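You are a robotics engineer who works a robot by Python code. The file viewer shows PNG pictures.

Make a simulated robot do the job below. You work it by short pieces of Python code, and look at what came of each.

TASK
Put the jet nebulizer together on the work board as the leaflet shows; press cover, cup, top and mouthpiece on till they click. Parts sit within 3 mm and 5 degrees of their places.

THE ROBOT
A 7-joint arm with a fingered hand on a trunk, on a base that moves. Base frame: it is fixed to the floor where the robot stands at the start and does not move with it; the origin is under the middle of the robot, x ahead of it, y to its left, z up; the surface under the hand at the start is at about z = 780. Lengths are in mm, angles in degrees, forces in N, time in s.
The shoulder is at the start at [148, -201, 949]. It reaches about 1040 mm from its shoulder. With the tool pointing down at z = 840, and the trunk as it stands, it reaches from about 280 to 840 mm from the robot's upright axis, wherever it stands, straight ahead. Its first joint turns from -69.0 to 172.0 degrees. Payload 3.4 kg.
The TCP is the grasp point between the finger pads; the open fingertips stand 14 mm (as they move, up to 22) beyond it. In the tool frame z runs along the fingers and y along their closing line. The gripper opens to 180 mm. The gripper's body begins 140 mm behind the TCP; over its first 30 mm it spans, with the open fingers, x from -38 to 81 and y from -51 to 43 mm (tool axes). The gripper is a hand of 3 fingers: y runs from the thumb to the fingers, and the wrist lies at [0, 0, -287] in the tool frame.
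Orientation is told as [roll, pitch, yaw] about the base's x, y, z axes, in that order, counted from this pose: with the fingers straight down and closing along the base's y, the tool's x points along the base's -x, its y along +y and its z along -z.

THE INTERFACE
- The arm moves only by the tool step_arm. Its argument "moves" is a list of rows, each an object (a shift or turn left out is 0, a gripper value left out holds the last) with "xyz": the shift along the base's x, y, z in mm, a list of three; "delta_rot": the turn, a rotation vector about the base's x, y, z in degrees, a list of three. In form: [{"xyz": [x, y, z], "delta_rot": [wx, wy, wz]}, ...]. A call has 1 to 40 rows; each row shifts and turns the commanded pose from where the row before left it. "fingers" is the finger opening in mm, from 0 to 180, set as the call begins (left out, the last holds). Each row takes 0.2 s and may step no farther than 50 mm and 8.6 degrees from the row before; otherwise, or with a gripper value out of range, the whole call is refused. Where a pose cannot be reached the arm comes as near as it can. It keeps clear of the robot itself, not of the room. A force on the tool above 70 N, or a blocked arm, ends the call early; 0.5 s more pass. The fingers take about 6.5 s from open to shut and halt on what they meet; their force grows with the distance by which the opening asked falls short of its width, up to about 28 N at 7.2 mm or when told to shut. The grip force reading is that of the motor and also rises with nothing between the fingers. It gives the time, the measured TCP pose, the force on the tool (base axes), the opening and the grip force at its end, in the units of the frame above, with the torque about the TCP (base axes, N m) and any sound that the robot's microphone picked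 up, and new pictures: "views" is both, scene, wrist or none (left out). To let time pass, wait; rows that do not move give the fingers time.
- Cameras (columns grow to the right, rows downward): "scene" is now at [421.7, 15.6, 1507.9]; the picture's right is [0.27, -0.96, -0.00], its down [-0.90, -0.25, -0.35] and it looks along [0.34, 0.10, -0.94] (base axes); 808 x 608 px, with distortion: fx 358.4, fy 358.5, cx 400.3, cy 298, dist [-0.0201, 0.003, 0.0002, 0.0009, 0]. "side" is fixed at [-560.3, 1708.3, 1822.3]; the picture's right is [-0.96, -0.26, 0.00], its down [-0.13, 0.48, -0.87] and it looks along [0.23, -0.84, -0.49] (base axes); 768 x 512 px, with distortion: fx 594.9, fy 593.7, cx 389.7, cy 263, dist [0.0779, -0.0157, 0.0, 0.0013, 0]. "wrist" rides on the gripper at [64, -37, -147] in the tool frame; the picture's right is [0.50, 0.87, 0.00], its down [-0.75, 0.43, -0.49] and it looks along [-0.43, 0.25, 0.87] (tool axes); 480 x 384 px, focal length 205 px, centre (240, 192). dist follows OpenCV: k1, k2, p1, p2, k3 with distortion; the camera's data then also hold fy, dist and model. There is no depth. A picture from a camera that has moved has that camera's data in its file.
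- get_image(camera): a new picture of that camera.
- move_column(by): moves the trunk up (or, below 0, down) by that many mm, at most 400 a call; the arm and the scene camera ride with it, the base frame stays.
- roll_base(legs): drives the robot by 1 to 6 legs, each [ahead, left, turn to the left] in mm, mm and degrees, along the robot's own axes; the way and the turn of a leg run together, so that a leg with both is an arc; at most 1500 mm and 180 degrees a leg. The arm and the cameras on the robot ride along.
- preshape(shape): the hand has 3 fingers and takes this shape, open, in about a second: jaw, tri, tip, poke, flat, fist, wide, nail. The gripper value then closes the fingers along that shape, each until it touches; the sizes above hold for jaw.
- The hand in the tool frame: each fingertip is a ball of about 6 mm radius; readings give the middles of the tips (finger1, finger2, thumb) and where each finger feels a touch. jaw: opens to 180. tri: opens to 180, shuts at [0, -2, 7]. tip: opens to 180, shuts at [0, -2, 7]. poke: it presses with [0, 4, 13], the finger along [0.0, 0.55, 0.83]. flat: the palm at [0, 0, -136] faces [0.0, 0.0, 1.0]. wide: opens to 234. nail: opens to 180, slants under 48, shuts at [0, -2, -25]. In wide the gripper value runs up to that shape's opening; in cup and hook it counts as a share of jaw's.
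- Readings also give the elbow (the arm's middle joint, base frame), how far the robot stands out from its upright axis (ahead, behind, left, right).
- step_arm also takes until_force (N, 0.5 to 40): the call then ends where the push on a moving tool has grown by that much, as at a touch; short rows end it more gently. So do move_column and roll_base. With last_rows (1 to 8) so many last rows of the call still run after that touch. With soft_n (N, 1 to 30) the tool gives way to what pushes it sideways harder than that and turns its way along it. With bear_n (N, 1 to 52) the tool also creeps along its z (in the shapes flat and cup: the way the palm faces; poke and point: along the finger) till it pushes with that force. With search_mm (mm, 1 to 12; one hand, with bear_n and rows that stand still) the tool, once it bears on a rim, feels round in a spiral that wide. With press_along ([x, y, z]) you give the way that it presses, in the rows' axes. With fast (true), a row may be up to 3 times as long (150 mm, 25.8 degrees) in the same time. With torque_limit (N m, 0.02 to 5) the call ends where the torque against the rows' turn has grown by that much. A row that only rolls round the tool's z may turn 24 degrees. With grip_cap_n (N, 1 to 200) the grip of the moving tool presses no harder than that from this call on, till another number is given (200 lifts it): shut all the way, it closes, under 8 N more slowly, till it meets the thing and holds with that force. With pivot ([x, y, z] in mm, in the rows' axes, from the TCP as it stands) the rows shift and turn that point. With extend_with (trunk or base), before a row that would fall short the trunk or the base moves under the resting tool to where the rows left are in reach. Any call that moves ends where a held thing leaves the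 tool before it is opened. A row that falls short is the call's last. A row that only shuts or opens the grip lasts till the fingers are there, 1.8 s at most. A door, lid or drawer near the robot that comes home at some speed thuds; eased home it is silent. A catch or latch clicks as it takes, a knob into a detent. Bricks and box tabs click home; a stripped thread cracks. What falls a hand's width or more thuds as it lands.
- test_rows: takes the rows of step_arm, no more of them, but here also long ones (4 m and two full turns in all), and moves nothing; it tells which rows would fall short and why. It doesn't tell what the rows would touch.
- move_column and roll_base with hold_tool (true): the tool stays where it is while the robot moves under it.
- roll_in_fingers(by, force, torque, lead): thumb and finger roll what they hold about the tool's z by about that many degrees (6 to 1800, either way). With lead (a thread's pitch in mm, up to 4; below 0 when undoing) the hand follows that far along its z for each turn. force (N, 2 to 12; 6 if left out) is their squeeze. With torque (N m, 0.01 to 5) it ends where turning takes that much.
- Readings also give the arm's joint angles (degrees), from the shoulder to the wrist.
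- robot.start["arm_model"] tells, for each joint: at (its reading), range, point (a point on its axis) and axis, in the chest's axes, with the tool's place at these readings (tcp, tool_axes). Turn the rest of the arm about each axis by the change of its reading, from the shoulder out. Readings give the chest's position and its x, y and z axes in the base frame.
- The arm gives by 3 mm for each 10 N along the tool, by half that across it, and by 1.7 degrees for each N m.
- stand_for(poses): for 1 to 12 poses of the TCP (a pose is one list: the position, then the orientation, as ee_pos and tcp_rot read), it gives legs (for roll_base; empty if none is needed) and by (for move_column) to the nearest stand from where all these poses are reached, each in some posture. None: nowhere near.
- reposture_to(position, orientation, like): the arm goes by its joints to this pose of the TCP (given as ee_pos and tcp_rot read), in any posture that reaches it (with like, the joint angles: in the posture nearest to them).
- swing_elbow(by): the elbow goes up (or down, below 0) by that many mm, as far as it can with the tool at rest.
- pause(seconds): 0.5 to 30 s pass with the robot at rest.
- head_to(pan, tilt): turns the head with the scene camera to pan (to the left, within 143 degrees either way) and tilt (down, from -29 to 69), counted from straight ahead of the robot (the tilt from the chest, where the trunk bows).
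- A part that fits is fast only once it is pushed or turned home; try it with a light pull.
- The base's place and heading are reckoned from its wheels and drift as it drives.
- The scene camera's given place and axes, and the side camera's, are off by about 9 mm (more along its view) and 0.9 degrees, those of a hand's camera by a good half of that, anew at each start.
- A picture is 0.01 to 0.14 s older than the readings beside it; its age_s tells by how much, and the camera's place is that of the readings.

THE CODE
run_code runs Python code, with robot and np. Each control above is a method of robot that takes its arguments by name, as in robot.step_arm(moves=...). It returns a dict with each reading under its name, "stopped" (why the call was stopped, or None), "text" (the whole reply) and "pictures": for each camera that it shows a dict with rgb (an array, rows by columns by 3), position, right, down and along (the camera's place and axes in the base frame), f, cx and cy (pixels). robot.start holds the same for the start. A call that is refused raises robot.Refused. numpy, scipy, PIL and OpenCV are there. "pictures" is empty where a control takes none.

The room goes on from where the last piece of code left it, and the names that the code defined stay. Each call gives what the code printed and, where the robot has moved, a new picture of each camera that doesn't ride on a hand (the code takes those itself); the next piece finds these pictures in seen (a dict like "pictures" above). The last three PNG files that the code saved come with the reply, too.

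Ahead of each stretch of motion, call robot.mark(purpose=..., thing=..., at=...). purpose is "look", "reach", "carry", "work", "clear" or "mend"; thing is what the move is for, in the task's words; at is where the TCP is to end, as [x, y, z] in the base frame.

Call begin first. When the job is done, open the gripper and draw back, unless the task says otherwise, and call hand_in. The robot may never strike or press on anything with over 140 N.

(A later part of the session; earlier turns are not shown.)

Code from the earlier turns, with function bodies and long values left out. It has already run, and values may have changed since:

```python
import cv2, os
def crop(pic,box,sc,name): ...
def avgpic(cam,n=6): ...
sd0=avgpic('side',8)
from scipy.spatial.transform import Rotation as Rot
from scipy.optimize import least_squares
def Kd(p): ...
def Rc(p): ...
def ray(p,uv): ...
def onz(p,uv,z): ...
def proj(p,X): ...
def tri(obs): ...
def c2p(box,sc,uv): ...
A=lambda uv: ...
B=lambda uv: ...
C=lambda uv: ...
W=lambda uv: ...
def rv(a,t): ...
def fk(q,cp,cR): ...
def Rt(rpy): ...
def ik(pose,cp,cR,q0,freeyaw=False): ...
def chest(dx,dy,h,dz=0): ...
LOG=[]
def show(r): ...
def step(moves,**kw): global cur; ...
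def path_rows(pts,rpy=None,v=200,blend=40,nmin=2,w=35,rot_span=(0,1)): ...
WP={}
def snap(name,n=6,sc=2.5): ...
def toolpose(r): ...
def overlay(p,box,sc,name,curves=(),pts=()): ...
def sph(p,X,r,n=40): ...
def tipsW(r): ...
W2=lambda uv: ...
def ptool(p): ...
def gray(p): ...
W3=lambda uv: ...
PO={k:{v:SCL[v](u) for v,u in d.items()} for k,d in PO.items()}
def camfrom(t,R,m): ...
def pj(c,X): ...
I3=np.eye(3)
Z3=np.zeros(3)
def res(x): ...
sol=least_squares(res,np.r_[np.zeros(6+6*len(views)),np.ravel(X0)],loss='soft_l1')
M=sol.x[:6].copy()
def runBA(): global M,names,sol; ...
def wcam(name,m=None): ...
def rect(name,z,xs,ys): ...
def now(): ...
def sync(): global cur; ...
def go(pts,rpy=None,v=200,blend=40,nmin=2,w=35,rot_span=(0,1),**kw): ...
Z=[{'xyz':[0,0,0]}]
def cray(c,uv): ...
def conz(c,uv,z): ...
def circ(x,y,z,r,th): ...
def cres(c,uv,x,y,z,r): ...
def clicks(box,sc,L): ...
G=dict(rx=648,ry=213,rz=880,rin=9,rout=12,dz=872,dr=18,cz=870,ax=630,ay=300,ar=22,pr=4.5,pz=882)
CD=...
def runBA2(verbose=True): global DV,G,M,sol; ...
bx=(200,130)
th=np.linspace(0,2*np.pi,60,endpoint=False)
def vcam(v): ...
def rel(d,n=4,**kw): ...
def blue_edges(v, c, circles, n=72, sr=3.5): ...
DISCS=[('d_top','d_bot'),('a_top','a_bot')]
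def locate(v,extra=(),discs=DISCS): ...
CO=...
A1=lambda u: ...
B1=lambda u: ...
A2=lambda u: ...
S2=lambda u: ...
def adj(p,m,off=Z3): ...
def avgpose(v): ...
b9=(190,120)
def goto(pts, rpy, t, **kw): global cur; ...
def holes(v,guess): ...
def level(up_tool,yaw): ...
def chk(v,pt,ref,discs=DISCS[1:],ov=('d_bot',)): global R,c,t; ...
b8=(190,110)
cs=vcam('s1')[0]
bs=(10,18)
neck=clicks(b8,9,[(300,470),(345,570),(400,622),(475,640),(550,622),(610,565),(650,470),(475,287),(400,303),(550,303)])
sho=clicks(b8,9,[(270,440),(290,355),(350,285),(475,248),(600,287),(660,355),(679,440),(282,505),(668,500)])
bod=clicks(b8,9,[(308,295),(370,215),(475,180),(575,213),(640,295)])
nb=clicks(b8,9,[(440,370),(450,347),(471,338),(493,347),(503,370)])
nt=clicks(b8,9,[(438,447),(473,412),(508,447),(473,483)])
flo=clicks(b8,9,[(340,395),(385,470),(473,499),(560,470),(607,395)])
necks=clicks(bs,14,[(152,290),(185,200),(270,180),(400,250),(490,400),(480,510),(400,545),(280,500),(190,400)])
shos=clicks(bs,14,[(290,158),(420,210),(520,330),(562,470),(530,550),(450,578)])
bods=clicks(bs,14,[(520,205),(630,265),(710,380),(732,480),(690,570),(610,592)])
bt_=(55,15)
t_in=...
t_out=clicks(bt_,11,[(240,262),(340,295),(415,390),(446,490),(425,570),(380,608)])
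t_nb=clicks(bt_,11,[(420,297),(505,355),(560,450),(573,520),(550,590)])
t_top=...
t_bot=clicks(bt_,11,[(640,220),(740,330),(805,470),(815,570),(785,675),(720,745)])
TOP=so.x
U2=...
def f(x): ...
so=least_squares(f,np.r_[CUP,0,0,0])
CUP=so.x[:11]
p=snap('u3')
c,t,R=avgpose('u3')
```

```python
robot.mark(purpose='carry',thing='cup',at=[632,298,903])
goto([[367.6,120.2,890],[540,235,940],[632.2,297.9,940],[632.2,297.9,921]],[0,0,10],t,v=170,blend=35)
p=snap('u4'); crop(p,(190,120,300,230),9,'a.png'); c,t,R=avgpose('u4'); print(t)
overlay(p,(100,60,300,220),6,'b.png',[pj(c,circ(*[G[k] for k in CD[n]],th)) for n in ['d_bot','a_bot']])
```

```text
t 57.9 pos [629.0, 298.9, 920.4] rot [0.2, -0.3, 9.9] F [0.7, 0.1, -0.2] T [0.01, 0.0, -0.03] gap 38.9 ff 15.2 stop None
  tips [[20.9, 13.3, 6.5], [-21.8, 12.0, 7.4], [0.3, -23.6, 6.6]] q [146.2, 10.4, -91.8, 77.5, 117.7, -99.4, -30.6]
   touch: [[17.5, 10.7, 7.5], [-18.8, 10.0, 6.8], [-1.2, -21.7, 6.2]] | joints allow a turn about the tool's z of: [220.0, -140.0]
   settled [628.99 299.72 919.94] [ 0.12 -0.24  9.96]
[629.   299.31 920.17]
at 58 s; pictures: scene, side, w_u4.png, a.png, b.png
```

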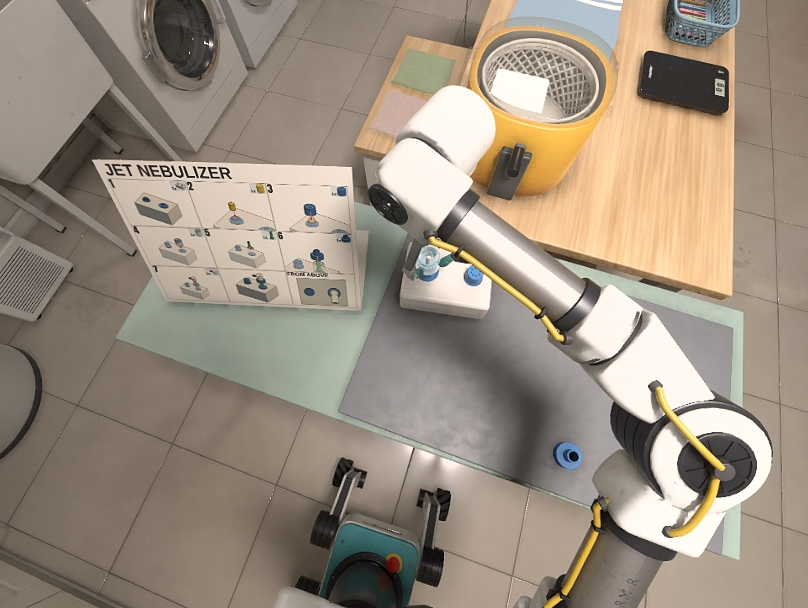

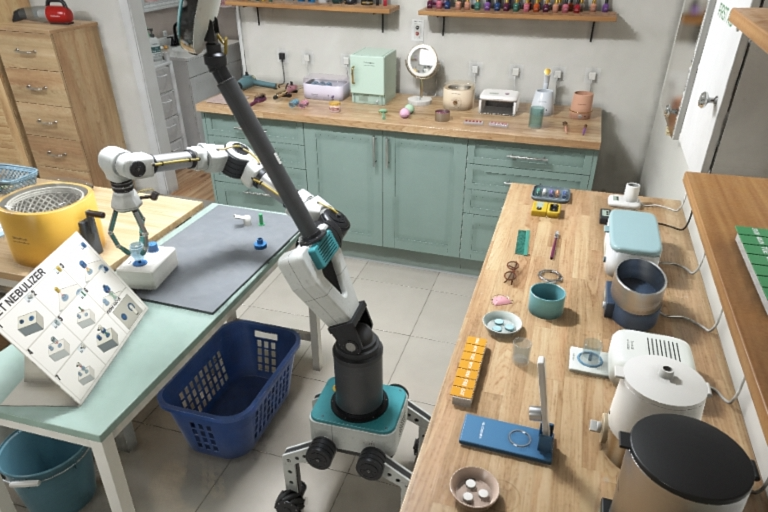

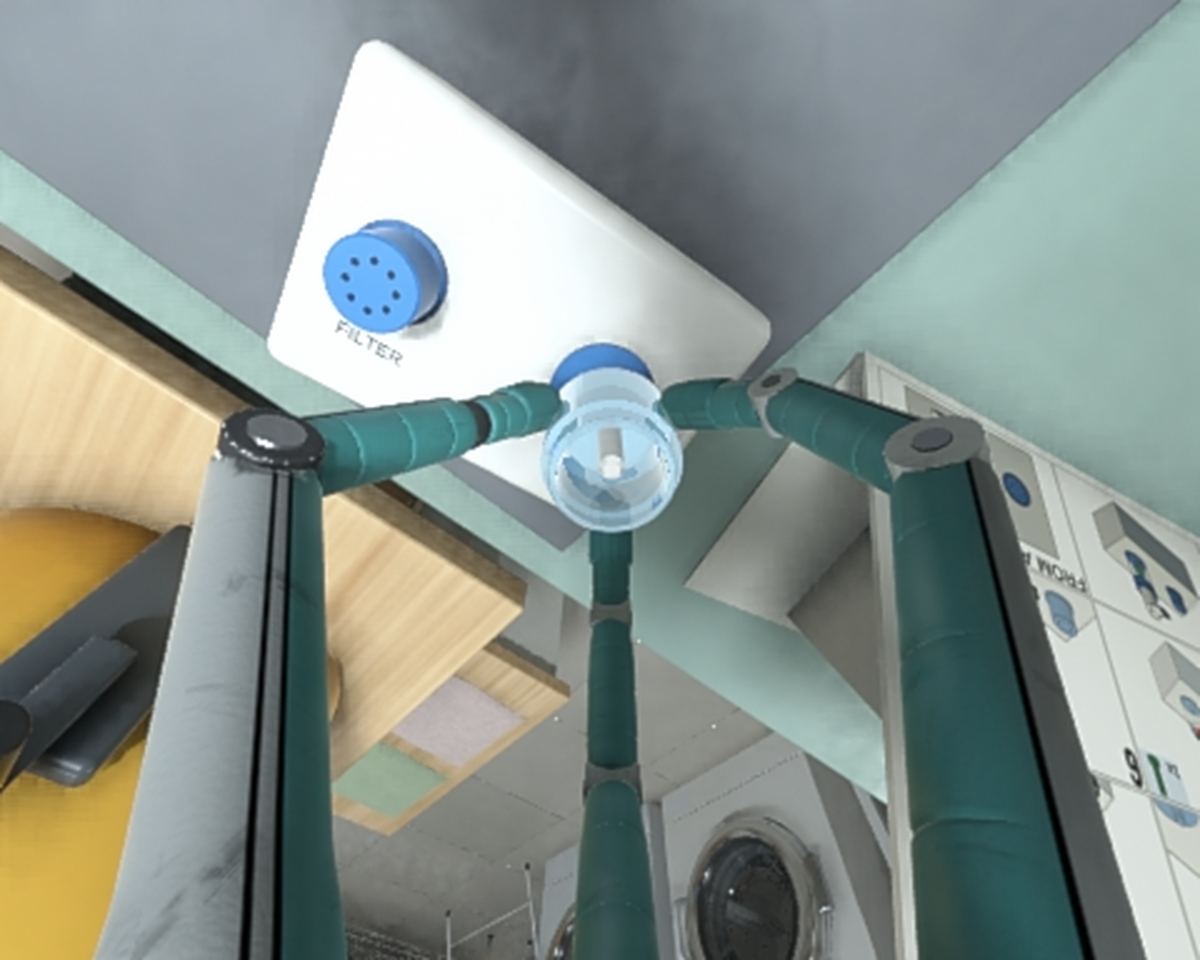

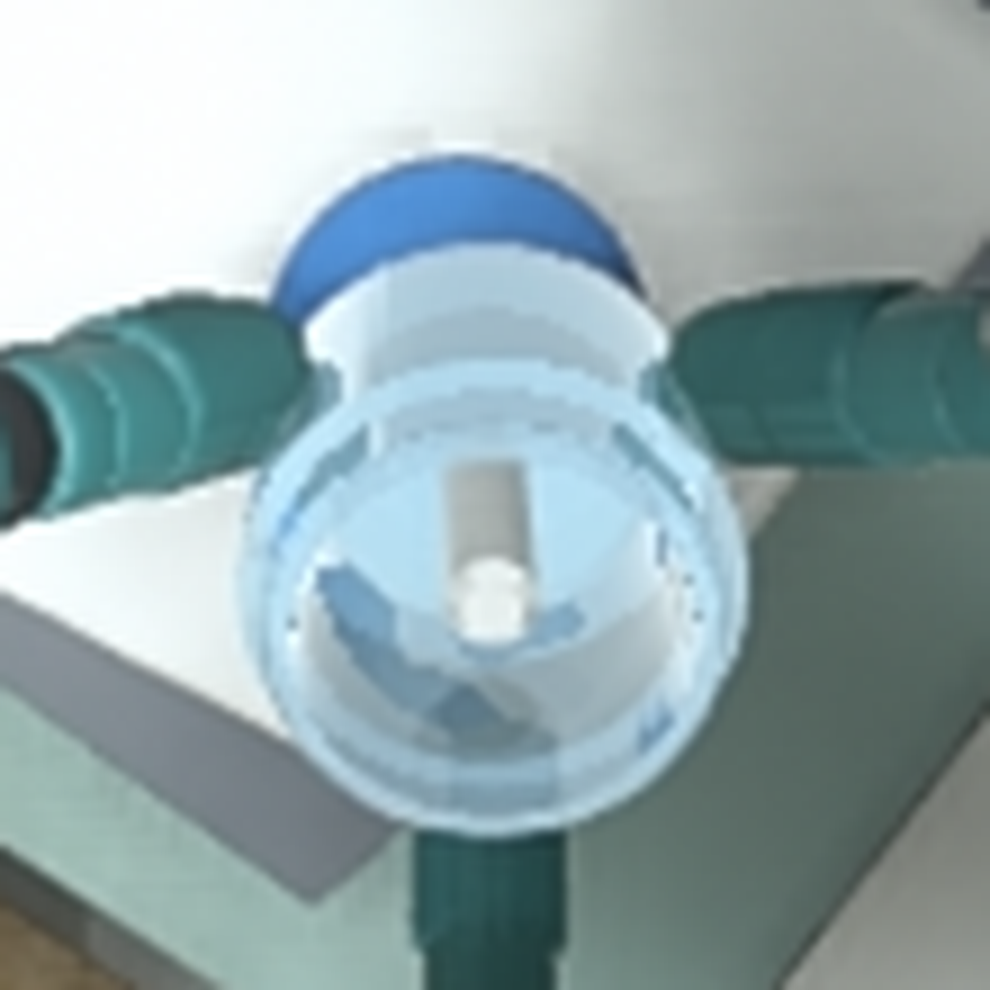

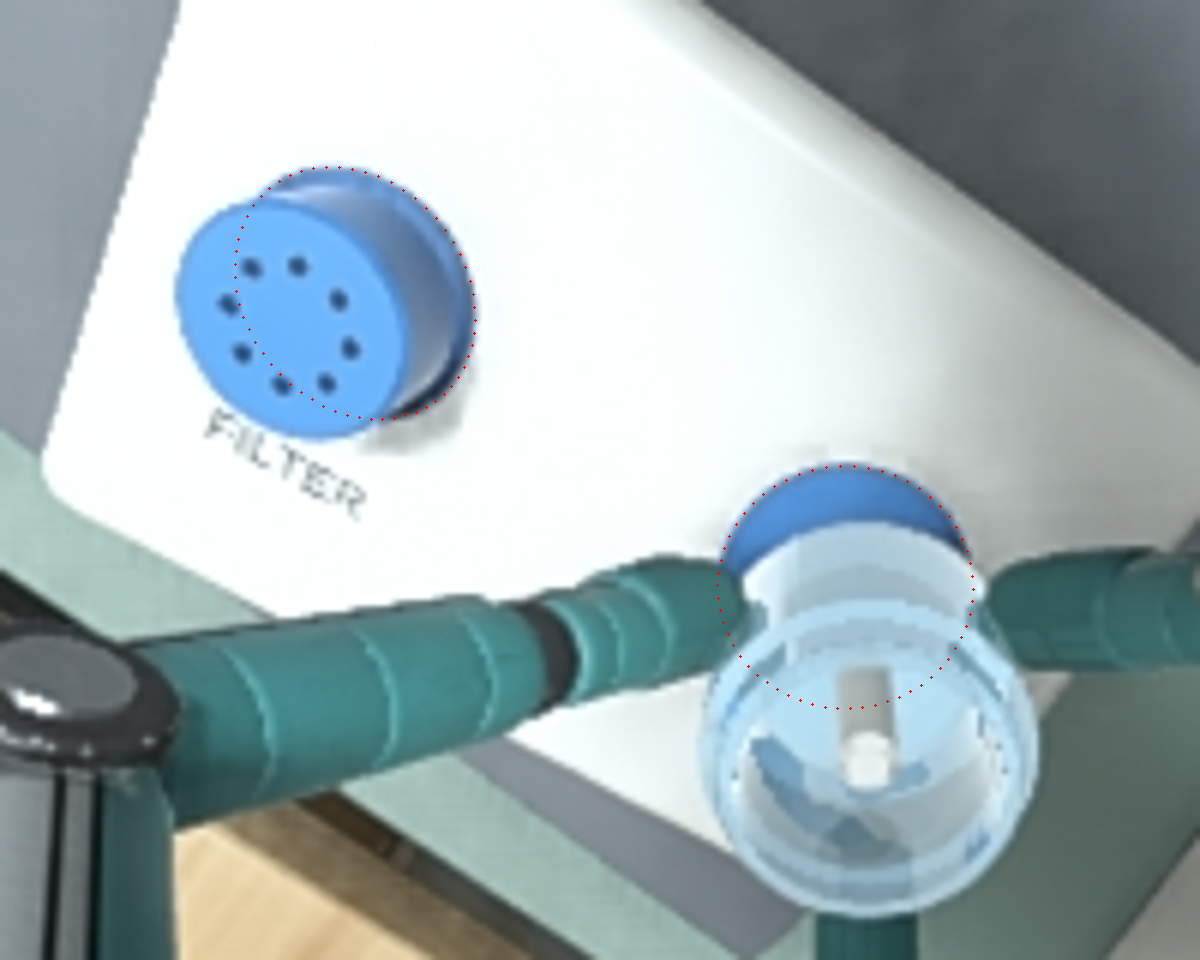

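```python
hu4=holes('u4',clicks((100,60),6,[(252,268),(298,266),(339,299),(351,348),(327,383),(282,384),(242,353),(228,304)]))
h9=holes('c9',clicks(bx,12,[(510,539),(605,534),(672,591),(671,671),(606,730),(516,734),(450,682),(445,602)]))
def pcen(v,h,z):
    c=vcam(v)[0]; return pj(c,conz(c,h,z).mean(0))[0]
PO['cov']={'u4':pcen('u4',hu4,894.5),'c9':pcen('c9',h9,894.5),'u1':c2p((135,300),6,(167,373))}
for v,ds in [('f9',DISCS),('c4',DISCS[1:]),('c9',DISCS[1:]),('u4',DISCS)]:
    E=blue_edges(v,vcam(v)[0],ds,sr=2.0); E=[e for e in E if not(v=='u4' and e[1].endswith('top'))]; print(v,[(e[1],len(e[2])) for e in E]); CO+=[(a,b,u[::2]) for a,b,u in E]
runBA2()
n=6+6*len(DV); COVC=sol.x[n:n+3*len(PO)].reshape(-1,3)[list(PO).index('cov')]; print('cover centre',COVC)
c,t,R=vcam('u4'); HW=conz(c,hu4,COVC[2]); ct=camfrom(Z3,I3,M)
U4=dict(neck=clicks(b9,9,[(297,715),(378,803),(493,837),(608,803),(688,715)]),
sho=clicks(b9,9,[(237,585),(271,470),(368,387),(491,357),(617,388),(712,470),(748,585),(251,660),(734,655)]),
bod=clicks(b9,9,[(302,335),(350,285),(410,254),(486,240),(565,254),(630,291),(670,340)]),
nt=clicks(b9,9,[(448,601),(492,556),(536,601),(492,646)]))
def partcam(c,x):
    # camera in the frame of a part: base point x[:3], tilt x[3:5]; z runs with the frame's z
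    Rp=Rot.from_rotvec([x[3],x[4],0],degrees=True).as_matrix(); return (Rp.T@(c[0]-x[:3]),Rp.T@c[1]),Rp
def cupfit(U,z0):
    X,Y,z1,r1,z2,r2,z3,z4,r4,z5,r5=CUP
    def f(x):
        c,_=partcam(ct,x); h=lambda z:-(z-794.7)
        return np.r_[cres(c,U['neck'],0,0,h(z1),r1),cres(c,U['sho'],0,0,h(z2),r2),cres(c,U['bod'],0,0,h(z3),r2),cres(c,U['nt'],0,0,h(z5),r4),(x[2]-z0)*3]
    so=least_squares(f,[0,0,31.8,0,0]); return so.x
print('free',cupfit(U2,31.8)); xc=cupfit(U4,31.8); print('held',xc)
PEG=np.array([G['ax'],G['ay'],G['pz']]); print('peg in tool',R.T@(PEG-t),t)
```

```text
f9 [('d_top', 19), ('d_bot', 21), ('a_top', 38), ('a_bot', 23)]
c4 [('a_top', 39), ('a_bot', 23)]
c9 [('a_top', 40), ('a_bot', 32)]
u4 [('d_bot', 26), ('a_bot', 26)]
M [-1.62  1.19 -0.76 -0.29 -0.48 -0.04] [0.37 0.51 0.83 0.13 0.11 0.1 ] cost 77.44167724672246
{'c4': [-0.0, -0.0, -0.3], 'c9': [-0.3, 0.4, 0.1], 'f1': [0.0, -0.2, 0.0], 'f2': [0.9, 0.4, -0.1], 'f3': [0.1, 0.1, -0.1], 'f4': [-0.8, -0.1, -0.2], 'f6': [1.3, -0.0, -0.5], 'f7': [-0.5, -0.0, 0.4], 'f9': [-0.8, -0.3, 0.6], 's0': [-2.6, 1.2, 0.2], 's1': [0.1, 0.1, 0.0], 'u1': [-0.0, -0.0, -0.1], 'u4': [0.5, -0.1, 0.2]}
filter [623.77 109.46 811.04]
{'rx': '643.9±0.5', 'ry': '211.0±0.4', 'rz': '878.2±0.9', 'rin': '8.3±0.1', 'rout': '11.7±0.1', 'dz': '871.2±1.0', 'dr': '17.9±0.1', 'cz': '868.2±0.9', 'ax': '632.5±0.5', 'ay': '298.3±0.6', 'ar': '21.9±0.1', 'pr': '5.0±0.1', 'pz': '881.7±1.0'}
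cover centre [643.65 211.13 894.83]
free [-0.73  0.98 31.81 -0.12 -0.15]
held [-0.65 -0.15 31.76  1.19  0.21]
peg in tool [-2.59 -1.9  38.48] [629.46 299.59 920.13]
at 58 s; pictures: none, as the robot has not moved
```

```python
def locate2(v,discs=DISCS,use_holes=True):
    t0,R_=ptool(WP[v]); t1=np.array(LOG[-1]['ee_pos']); d=np.r_[(t1-t0)/2,0,0,0]
    cam=lambda d:camfrom(t0+d[:3],Rot.from_rotvec(d[3:],degrees=True).as_matrix()@R_,M)
    for it in range(3):
        c=cam(d); E=[e for e in blue_edges(v,c,discs,sr=2.0) if e[1].endswith('bot')]
        hh=holes(v,holes(v,pj(c,HW))) if use_holes else None
        def f(d):
            c=cam(d); r=[d/[.6,.6,.5,.08,.08,.08],(t0+d[:3]-t1)/[.8,.8,.6]]+[cres(c,uv,*[G[k] for k in CD[cn]])/.7 for _,cn,uv in E]
            if use_holes: r.append((pj(c,HW)-hh).ravel()/.5)
            return np.concatenate(r)
        so=least_squares(f,d,loss='soft_l1'); d=so.x
    DV[v]=d; print(v,'tcp',t0+d[:3],'d',d,[(e[1],len(e[2])) for e in E],'rms',np.sqrt(np.mean(so.fun[9:]**2))*.7)
def chk2(v,pt,ref,box=(190,115,300,225),ov=('a_bot',),**kw):
    global c,t,R
    p=snap(v); os.remove('w_%s.png'%v); locate2(v,**kw); c,t,R=vcam(v); e=t+R@pt-ref; print('part - ref',e)
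    overlay(p,box,9,'a.png',[pj(c,circ(*[G[k] for k in CD[n]],th)) for n in ov]); return e
ub=xc[:3]; Rn,rpy=level(partcam(ct,xc)[1]@[0,0,-1],10); tgt=PEG+[0,0,2]-Rn@ub; print(rpy,tgt)
tgt[:2]=t[:2]+(tgt[:2]-t[:2])*0.85
goto([tgt],rpy,t,v=12)
e=chk2('u5',ub,PEG)
```

```text
[1.1892497894482084, -0.21154762794983364, 9.997804443078847] [631.82 297.63 915.41]
t 59.0 pos [632.1, 298.5, 915.8] rot [1.2, 0.0, 10.0] F [0.5, -0.8, -0.8] T [-0.03, 0.04, 0.01] gap 38.9 ff 15.3 stop None
  tips [[20.9, 13.3, 6.5], [-21.8, 12.0, 7.4], [0.3, -23.6, 6.6]] q [145.5, 11.1, -91.6, 77.8, 117.6, -98.7, -30.9]
   touch: [[18.0, 10.9, 7.0], [-19.2, 10.8, 7.4], [-0.6, -21.0, 5.6]] | joints allow a turn about the tool's z of: [220.0, -140.0]
   settled [632.26 297.24 917.14] [ 1.2  -0.12  9.93]
u5 tcp [631.68 298.12 915.68] d [-0.58  0.89 -1.46 -0.    0.01  0.01] [('d_bot', 26), ('a_bot', 28)] rms 0.17064065582737364
part - ref [-0.19  0.49  2.27]
at 59 s; pictures: scene, side, a.png
```

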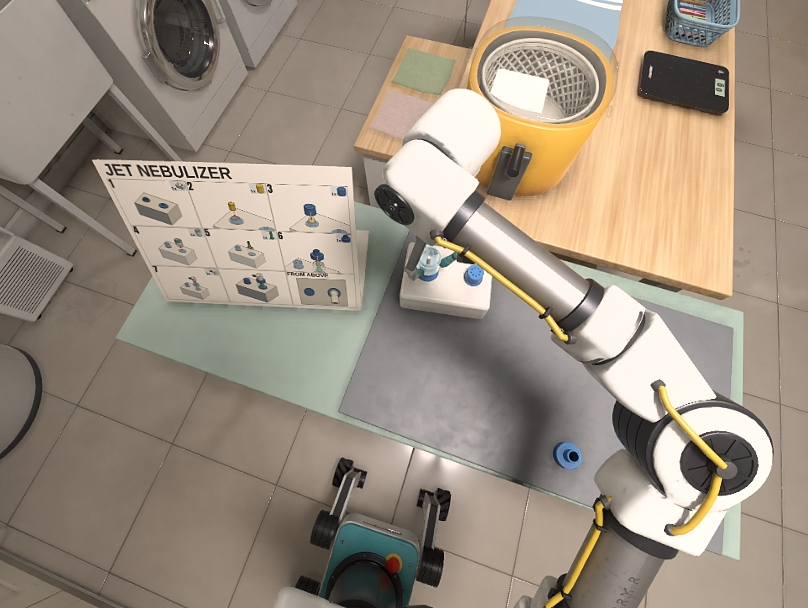

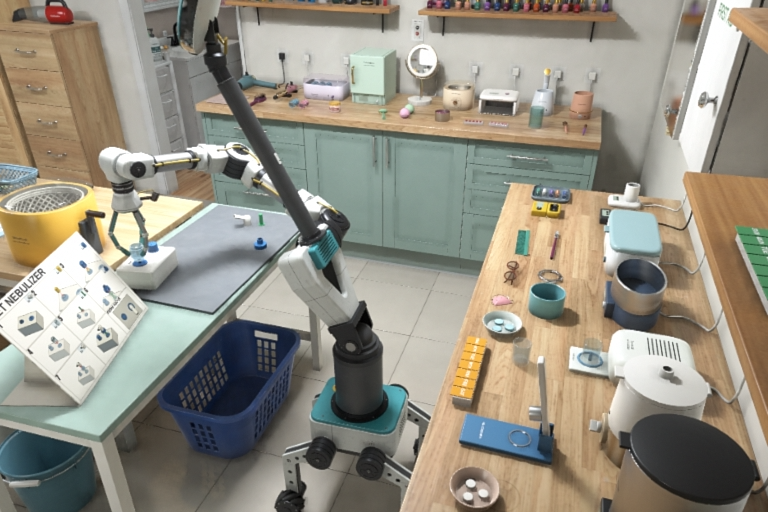

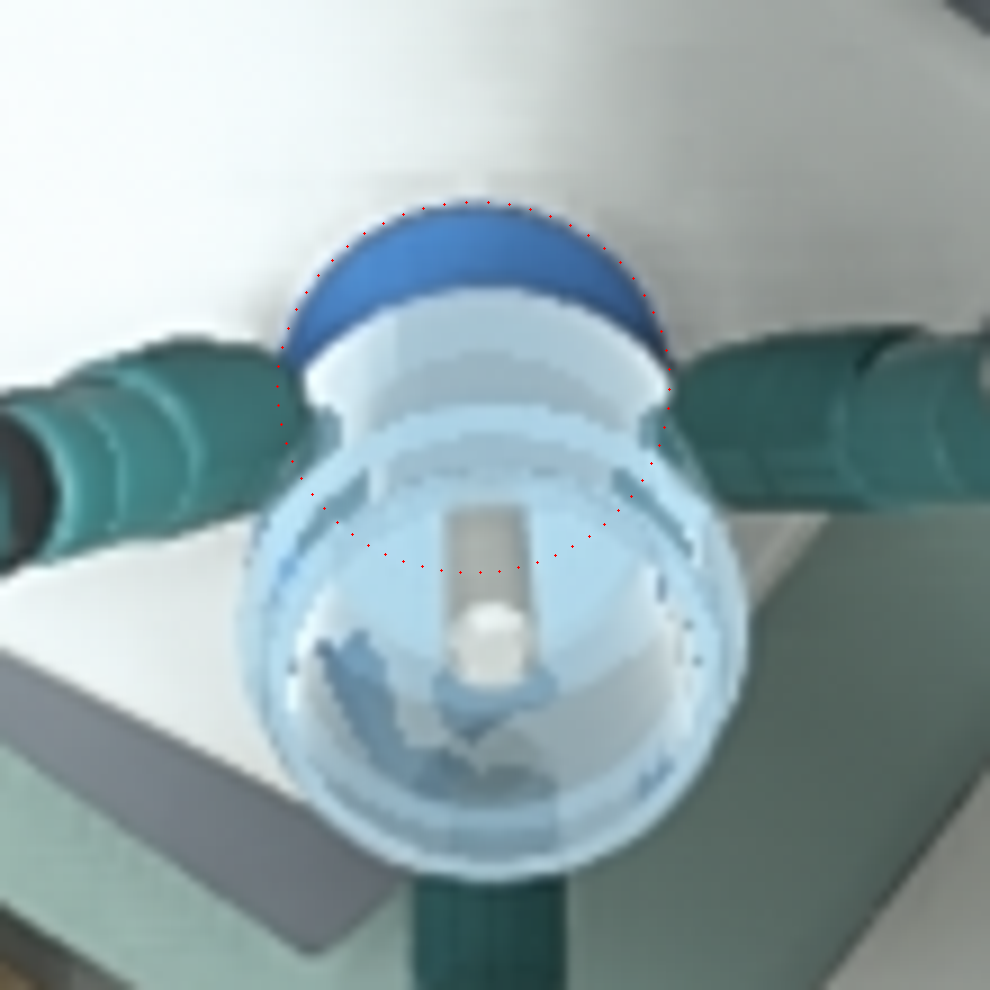

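```python
step([{'xyz':[0.05,-0.15,-1.0]}]+[{'xyz':[0,0,-1.5]}]*8,until_force=5)
e=chk2('u6',ub,PEG)
```

```text
t 61.2 pos [632.4, 297.2, 904.4] rot [1.3, -0.1, 9.9] F [1.4, 0.8, 1.9] T [-0.01, -0.03, -0.02] gap 38.9 ff 15.0 stop None
  tips [[20.9, 13.3, 6.5], [-21.8, 12.0, 7.4], [0.3, -23.6, 6.6]] q [144.6, 11.7, -91.8, 79.4, 116.9, -97.7, -30.2]
   touch: [[17.5, 11.7, 7.2], [-19.3, 12.0, 7.3], [-1.2, -21.1, 6.3]] | joints allow a turn about the tool's z of: [220.0, -140.0]
u6 tcp [631.76 297.45 903.89] d [-0.23  1.31 -0.24  0.01  0.   -0.01] [('d_bot', 25), ('a_bot', 20)] rms 0.14644674326415869
part - ref [-0.03 -0.19 -9.52]
at 61 s; pictures: scene, side, a.png
```

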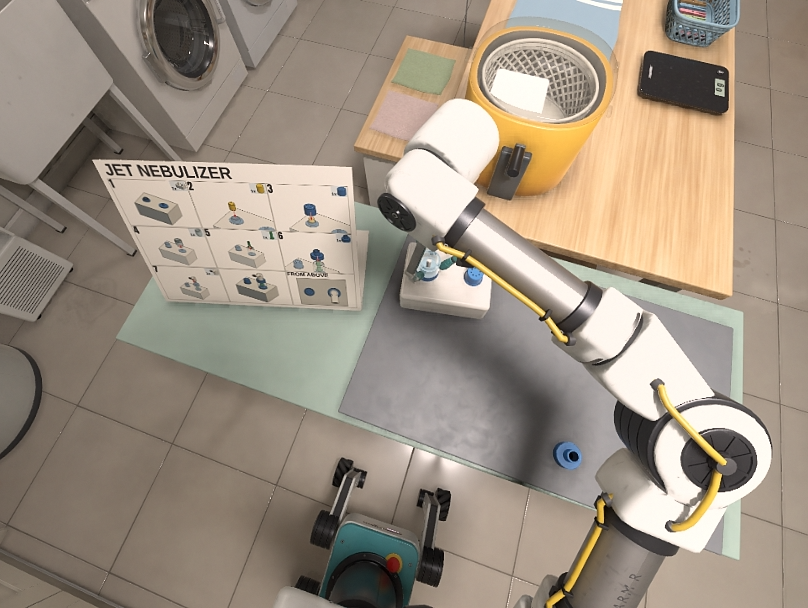

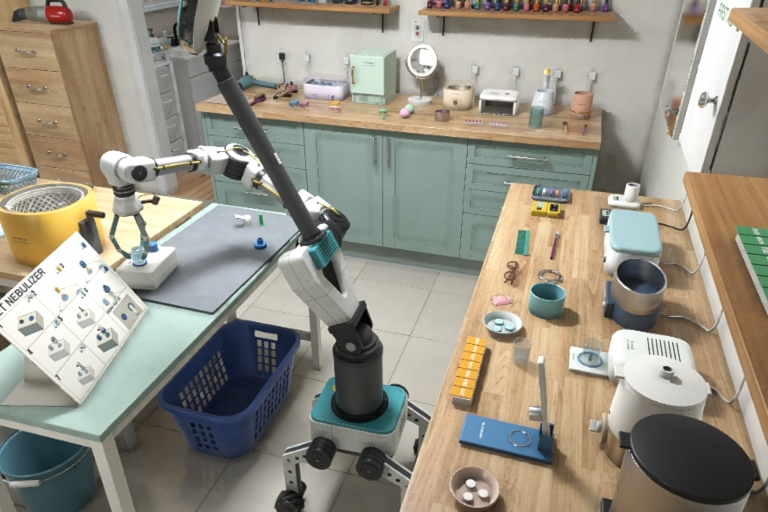

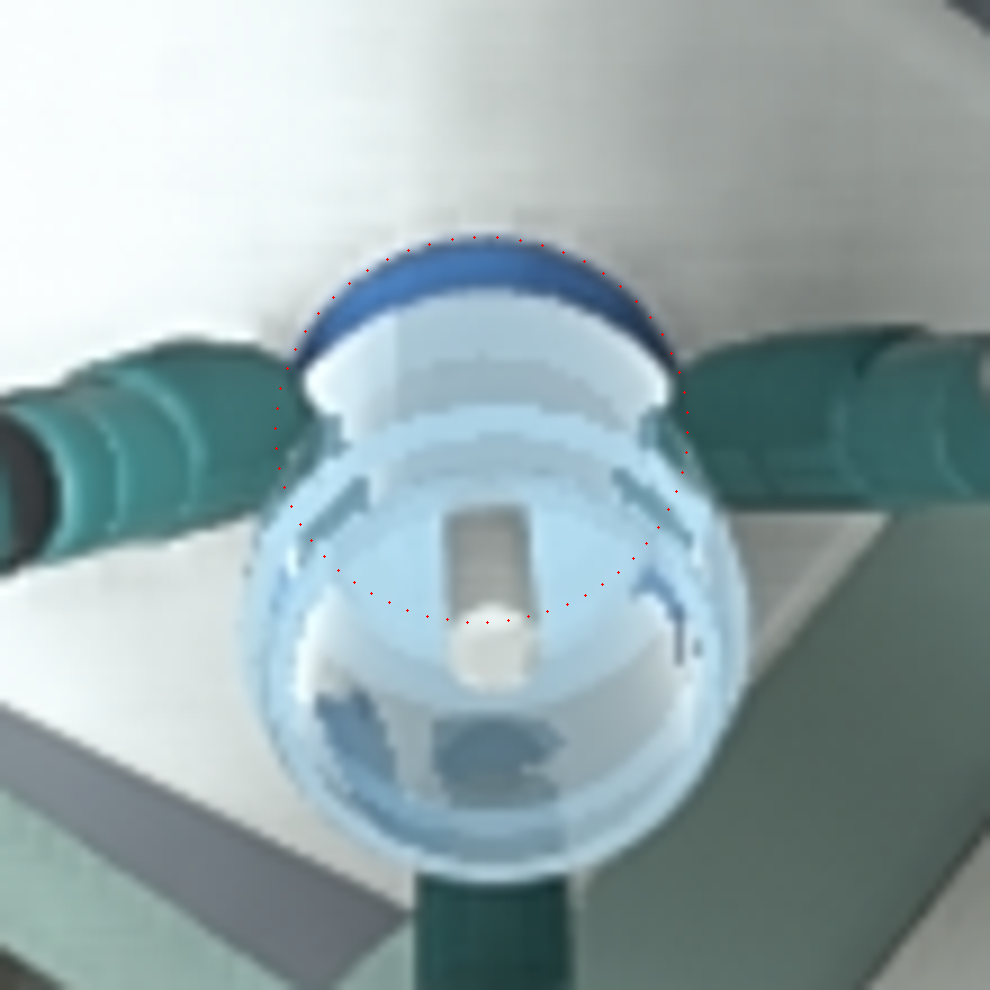

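```python
robot.mark(purpose='work',thing='cup',at=[631.8,297.5,901])
step([{'xyz':[0,0,-1]}]*9,until_force=18,grip_cap_n=20)
e=chk2('u7',ub,PEG)
```

```text
t 63.2 pos [631.4, 298.1, 901.3] rot [1.4, -0.5, 10.0] F [1.5, 3.1, 16.8] T [-0.03, 0.02, 0.02] gap 39.1 ff 20.1 stop None
  tips [[19.5, 12.3, 5.9], [-21.8, 12.0, 7.4], [0.3, -23.6, 6.6]] q [145.3, 11.9, -92.9, 79.7, 117.5, -96.6, -30.6]
   touch: [[16.9, 11.5, 5.9], [-19.0, 12.2, 6.8], [-1.8, -20.5, 5.6]] | joints allow a turn about the tool's z of: [230.0, -140.0] | heard: snap
u7 tcp [631.57 297.79 901.54] d [ 0.92  1.26 -0.6  -0.01 -0.    0.02] [('d_bot', 25), ('a_bot', 20)] rms 0.14836002845089682
part - ref [ -0.08   0.29 -11.87]
at 63 s; pictures: scene, side, a.png
```

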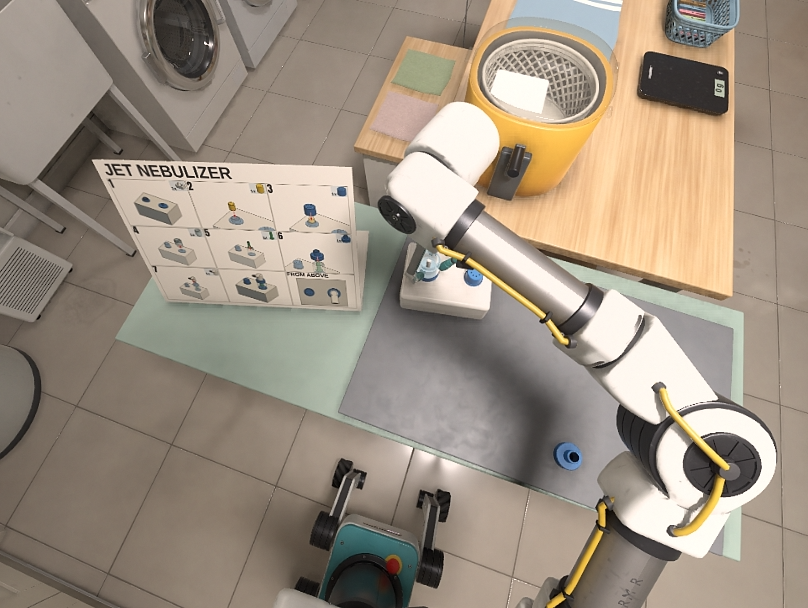

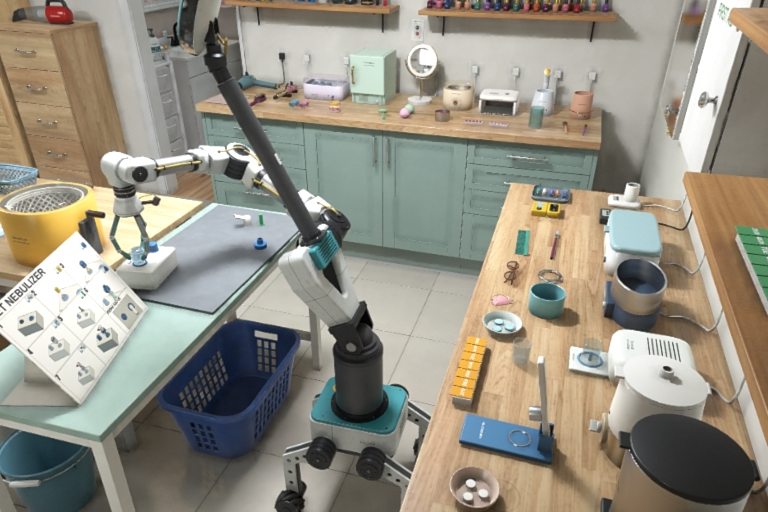

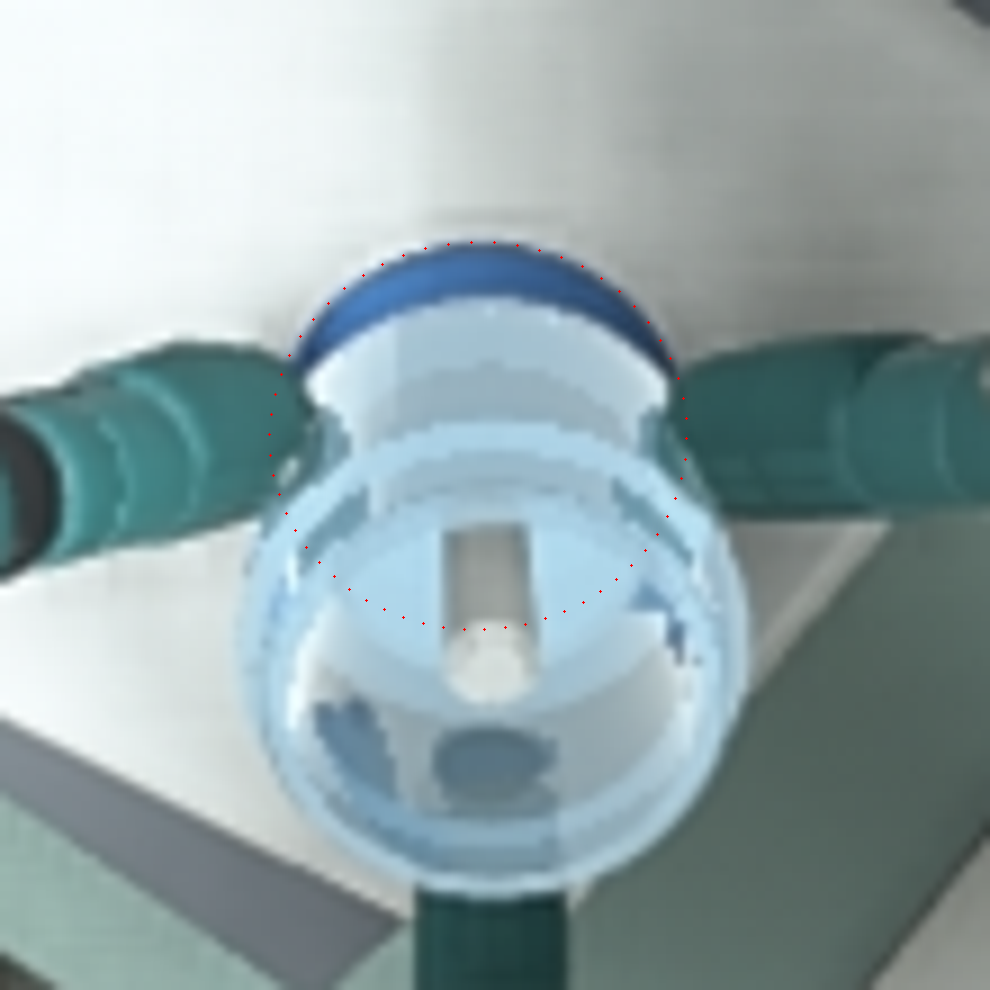

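```python
step([{'xyz':[0.1,0,2.5]}]*3+[{'xyz':[0.1,0,2]},{'xyz':[0,0,1.2]},{'xyz':[0,0,0.8]}]+Z*2)
e=chk2('u8',ub,PEG)
```

```text
t 64.9 pos [631.7, 297.0, 902.8] rot [1.1, 0.1, 10.1] F [-1.6, 0.5, -5.7] T [-0.02, 0.0, 0.01] gap 38.9 ff 20.3 stop None
  tips [[19.3, 12.6, 7.7], [-21.1, 12.7, 6.3], [0.3, -23.6, 6.6]] q [145.5, 11.6, -92.5, 79.3, 117.7, -97.4, -30.4]
   mean force: [-0.8, 0.84, -4.16] | touch: [[17.7, 11.0, 7.6], [-19.7, 10.8, 7.3], [-1.0, -20.8, 5.7]] | joints allow a turn about the tool's z of: [220.0, -140.0]
u8 tcp [632.09 298.19 903.26] d [ 1.4  -0.69 -0.49 -0.01 -0.01  0.02] [('d_bot', 25), ('a_bot', 20)] rms 0.12053934072780095
part - ref [  0.16   0.5  -10.16]
at 65 s; pictures: scene, side, a.png
```

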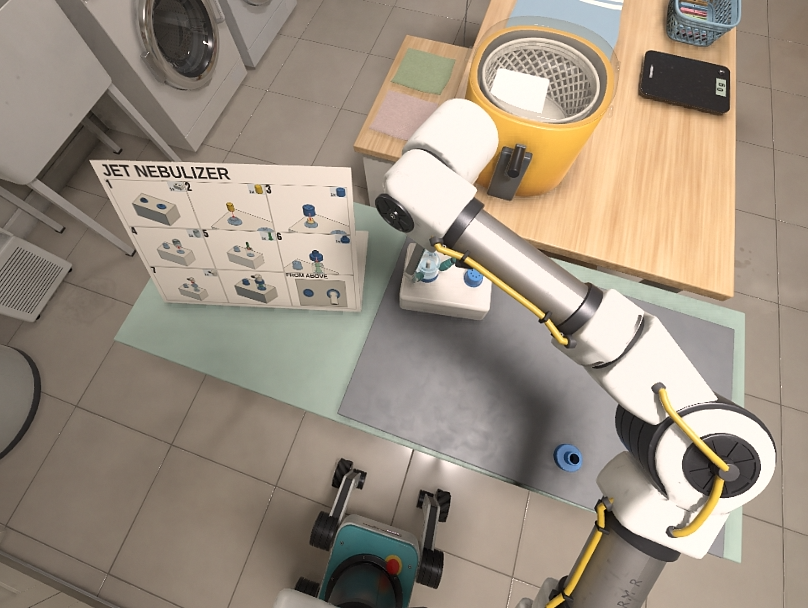

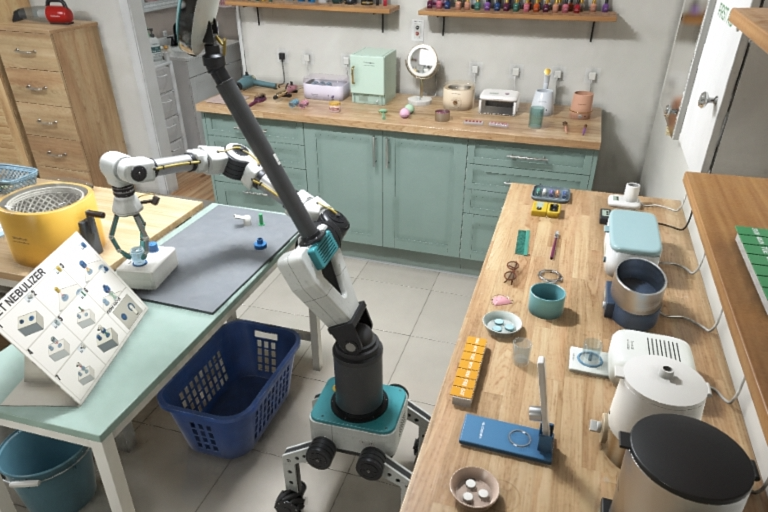

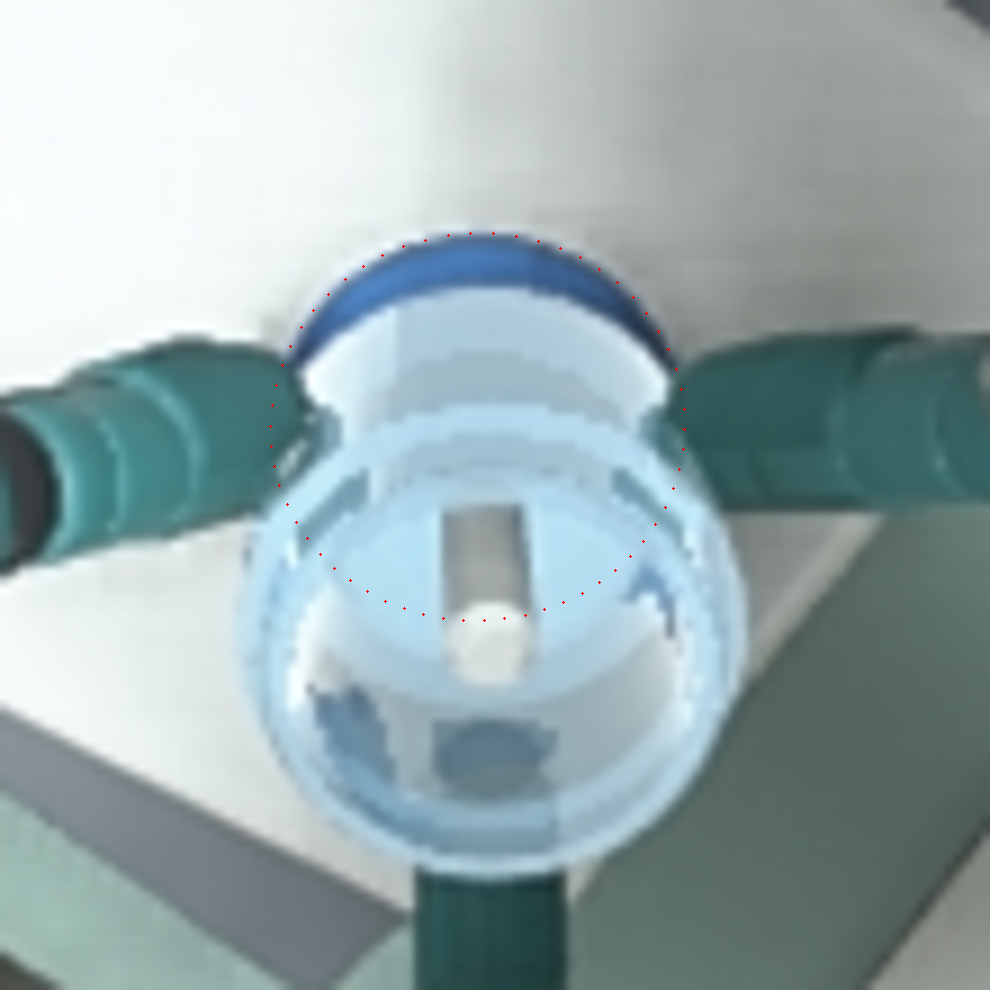

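```python
robot.mark(purpose='clear',thing='cup',at=[632,298,950])
step([{'xyz':[-0.2,0,-0.8]}]*2+Z,fingers=58)
go([[632,298,950]],[0,0,10],v=120)
e=chk2('u9',Z3,PEG); crop(WP['u9'],(190,105,300,215),9,'b.png'); os.remove('a.png')
robot.mark(purpose='reach',thing='baffle',at=[462,-203,840])
goto([[620,270,965],[462.5,-203,915],[462.5,-203,875]],[0,0,10],t,v=220,blend=30,fingers=34)
p=snap('g1'); crop(p,(200,115,290,205),11,'a.png'); c,t,R=avgpose('g1'); print(t)
```

```text
t 67.7 pos [631.6, 296.6, 902.8] rot [1.2, 0.0, 10.1] F [1.2, -0.2, 0.6] T [-0.01, 0.0, -0.01] gap 57.4 ff 0.0 stop None
  tips [[29.7, 18.3, 7.6], [-31.0, 18.6, 7.5], [-0.4, -35.1, 7.2]] q [145.4, 11.6, -92.5, 79.3, 117.6, -97.4, -30.5]
   joints allow a turn about the tool's z of: [220.0, -140.0]
t 68.7 pos [632.8, 299.2, 949.0] rot [0.2, 0.0, 9.9] F [-0.3, 0.0, -0.3] T [-0.02, 0.01, 0.0] gap 57.4 ff 0.0 stop None
  tips [[29.7, 18.3, 7.6], [-31.0, 18.6, 7.5], [-0.4, -35.1, 7.2]] q [147.6, 8.7, -90.0, 72.6, 118.3, -103.0, -32.4]
   joints allow a turn about the tool's z of: [220.0, -140.0]
   settled [632.07 298.21 947.99] [ 0.08 -0.12 10.02]
u9 tcp [632.12 299.08 948.22] d [0.05 0.87 0.24 0.01 0.01 0.  ] [('d_bot', 31), ('a_bot', 13)] rms 0.12718953388075946
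part - ref [-0.36  0.81 66.57]
t 72.1 pos [468.0, -196.8, 910.7] rot [-0.1, 0.1, 10.0] F [0.4, 0.7, 0.1] T [-0.01, 0.04, -0.01] gap 35.2 ff 0.1 stop None
  tips [[20.3, 11.1, 6.6], [-20.4, 11.5, 7.5], [-0.4, -23.1, 6.6]] q [169.2, 75.9, -108.0, 112.4, 115.0, -115.8, -59.6]
   out of reach, approached as far as the arm can: row 14 (row 14: joint 1, 6 at its end (1 is at the shoulder); short by 5.0 mm and 0.0 degrees) | joints allow a turn about the tool's z of: [230.0, -110.0]
   settled [ 466.69 -196.24  909.61] [-0.17 -0.01 10.04]
[ 467.35 -196.52  910.15]
at 72 s; pictures: scene, side, b.png, w_g1.png, a.png
```

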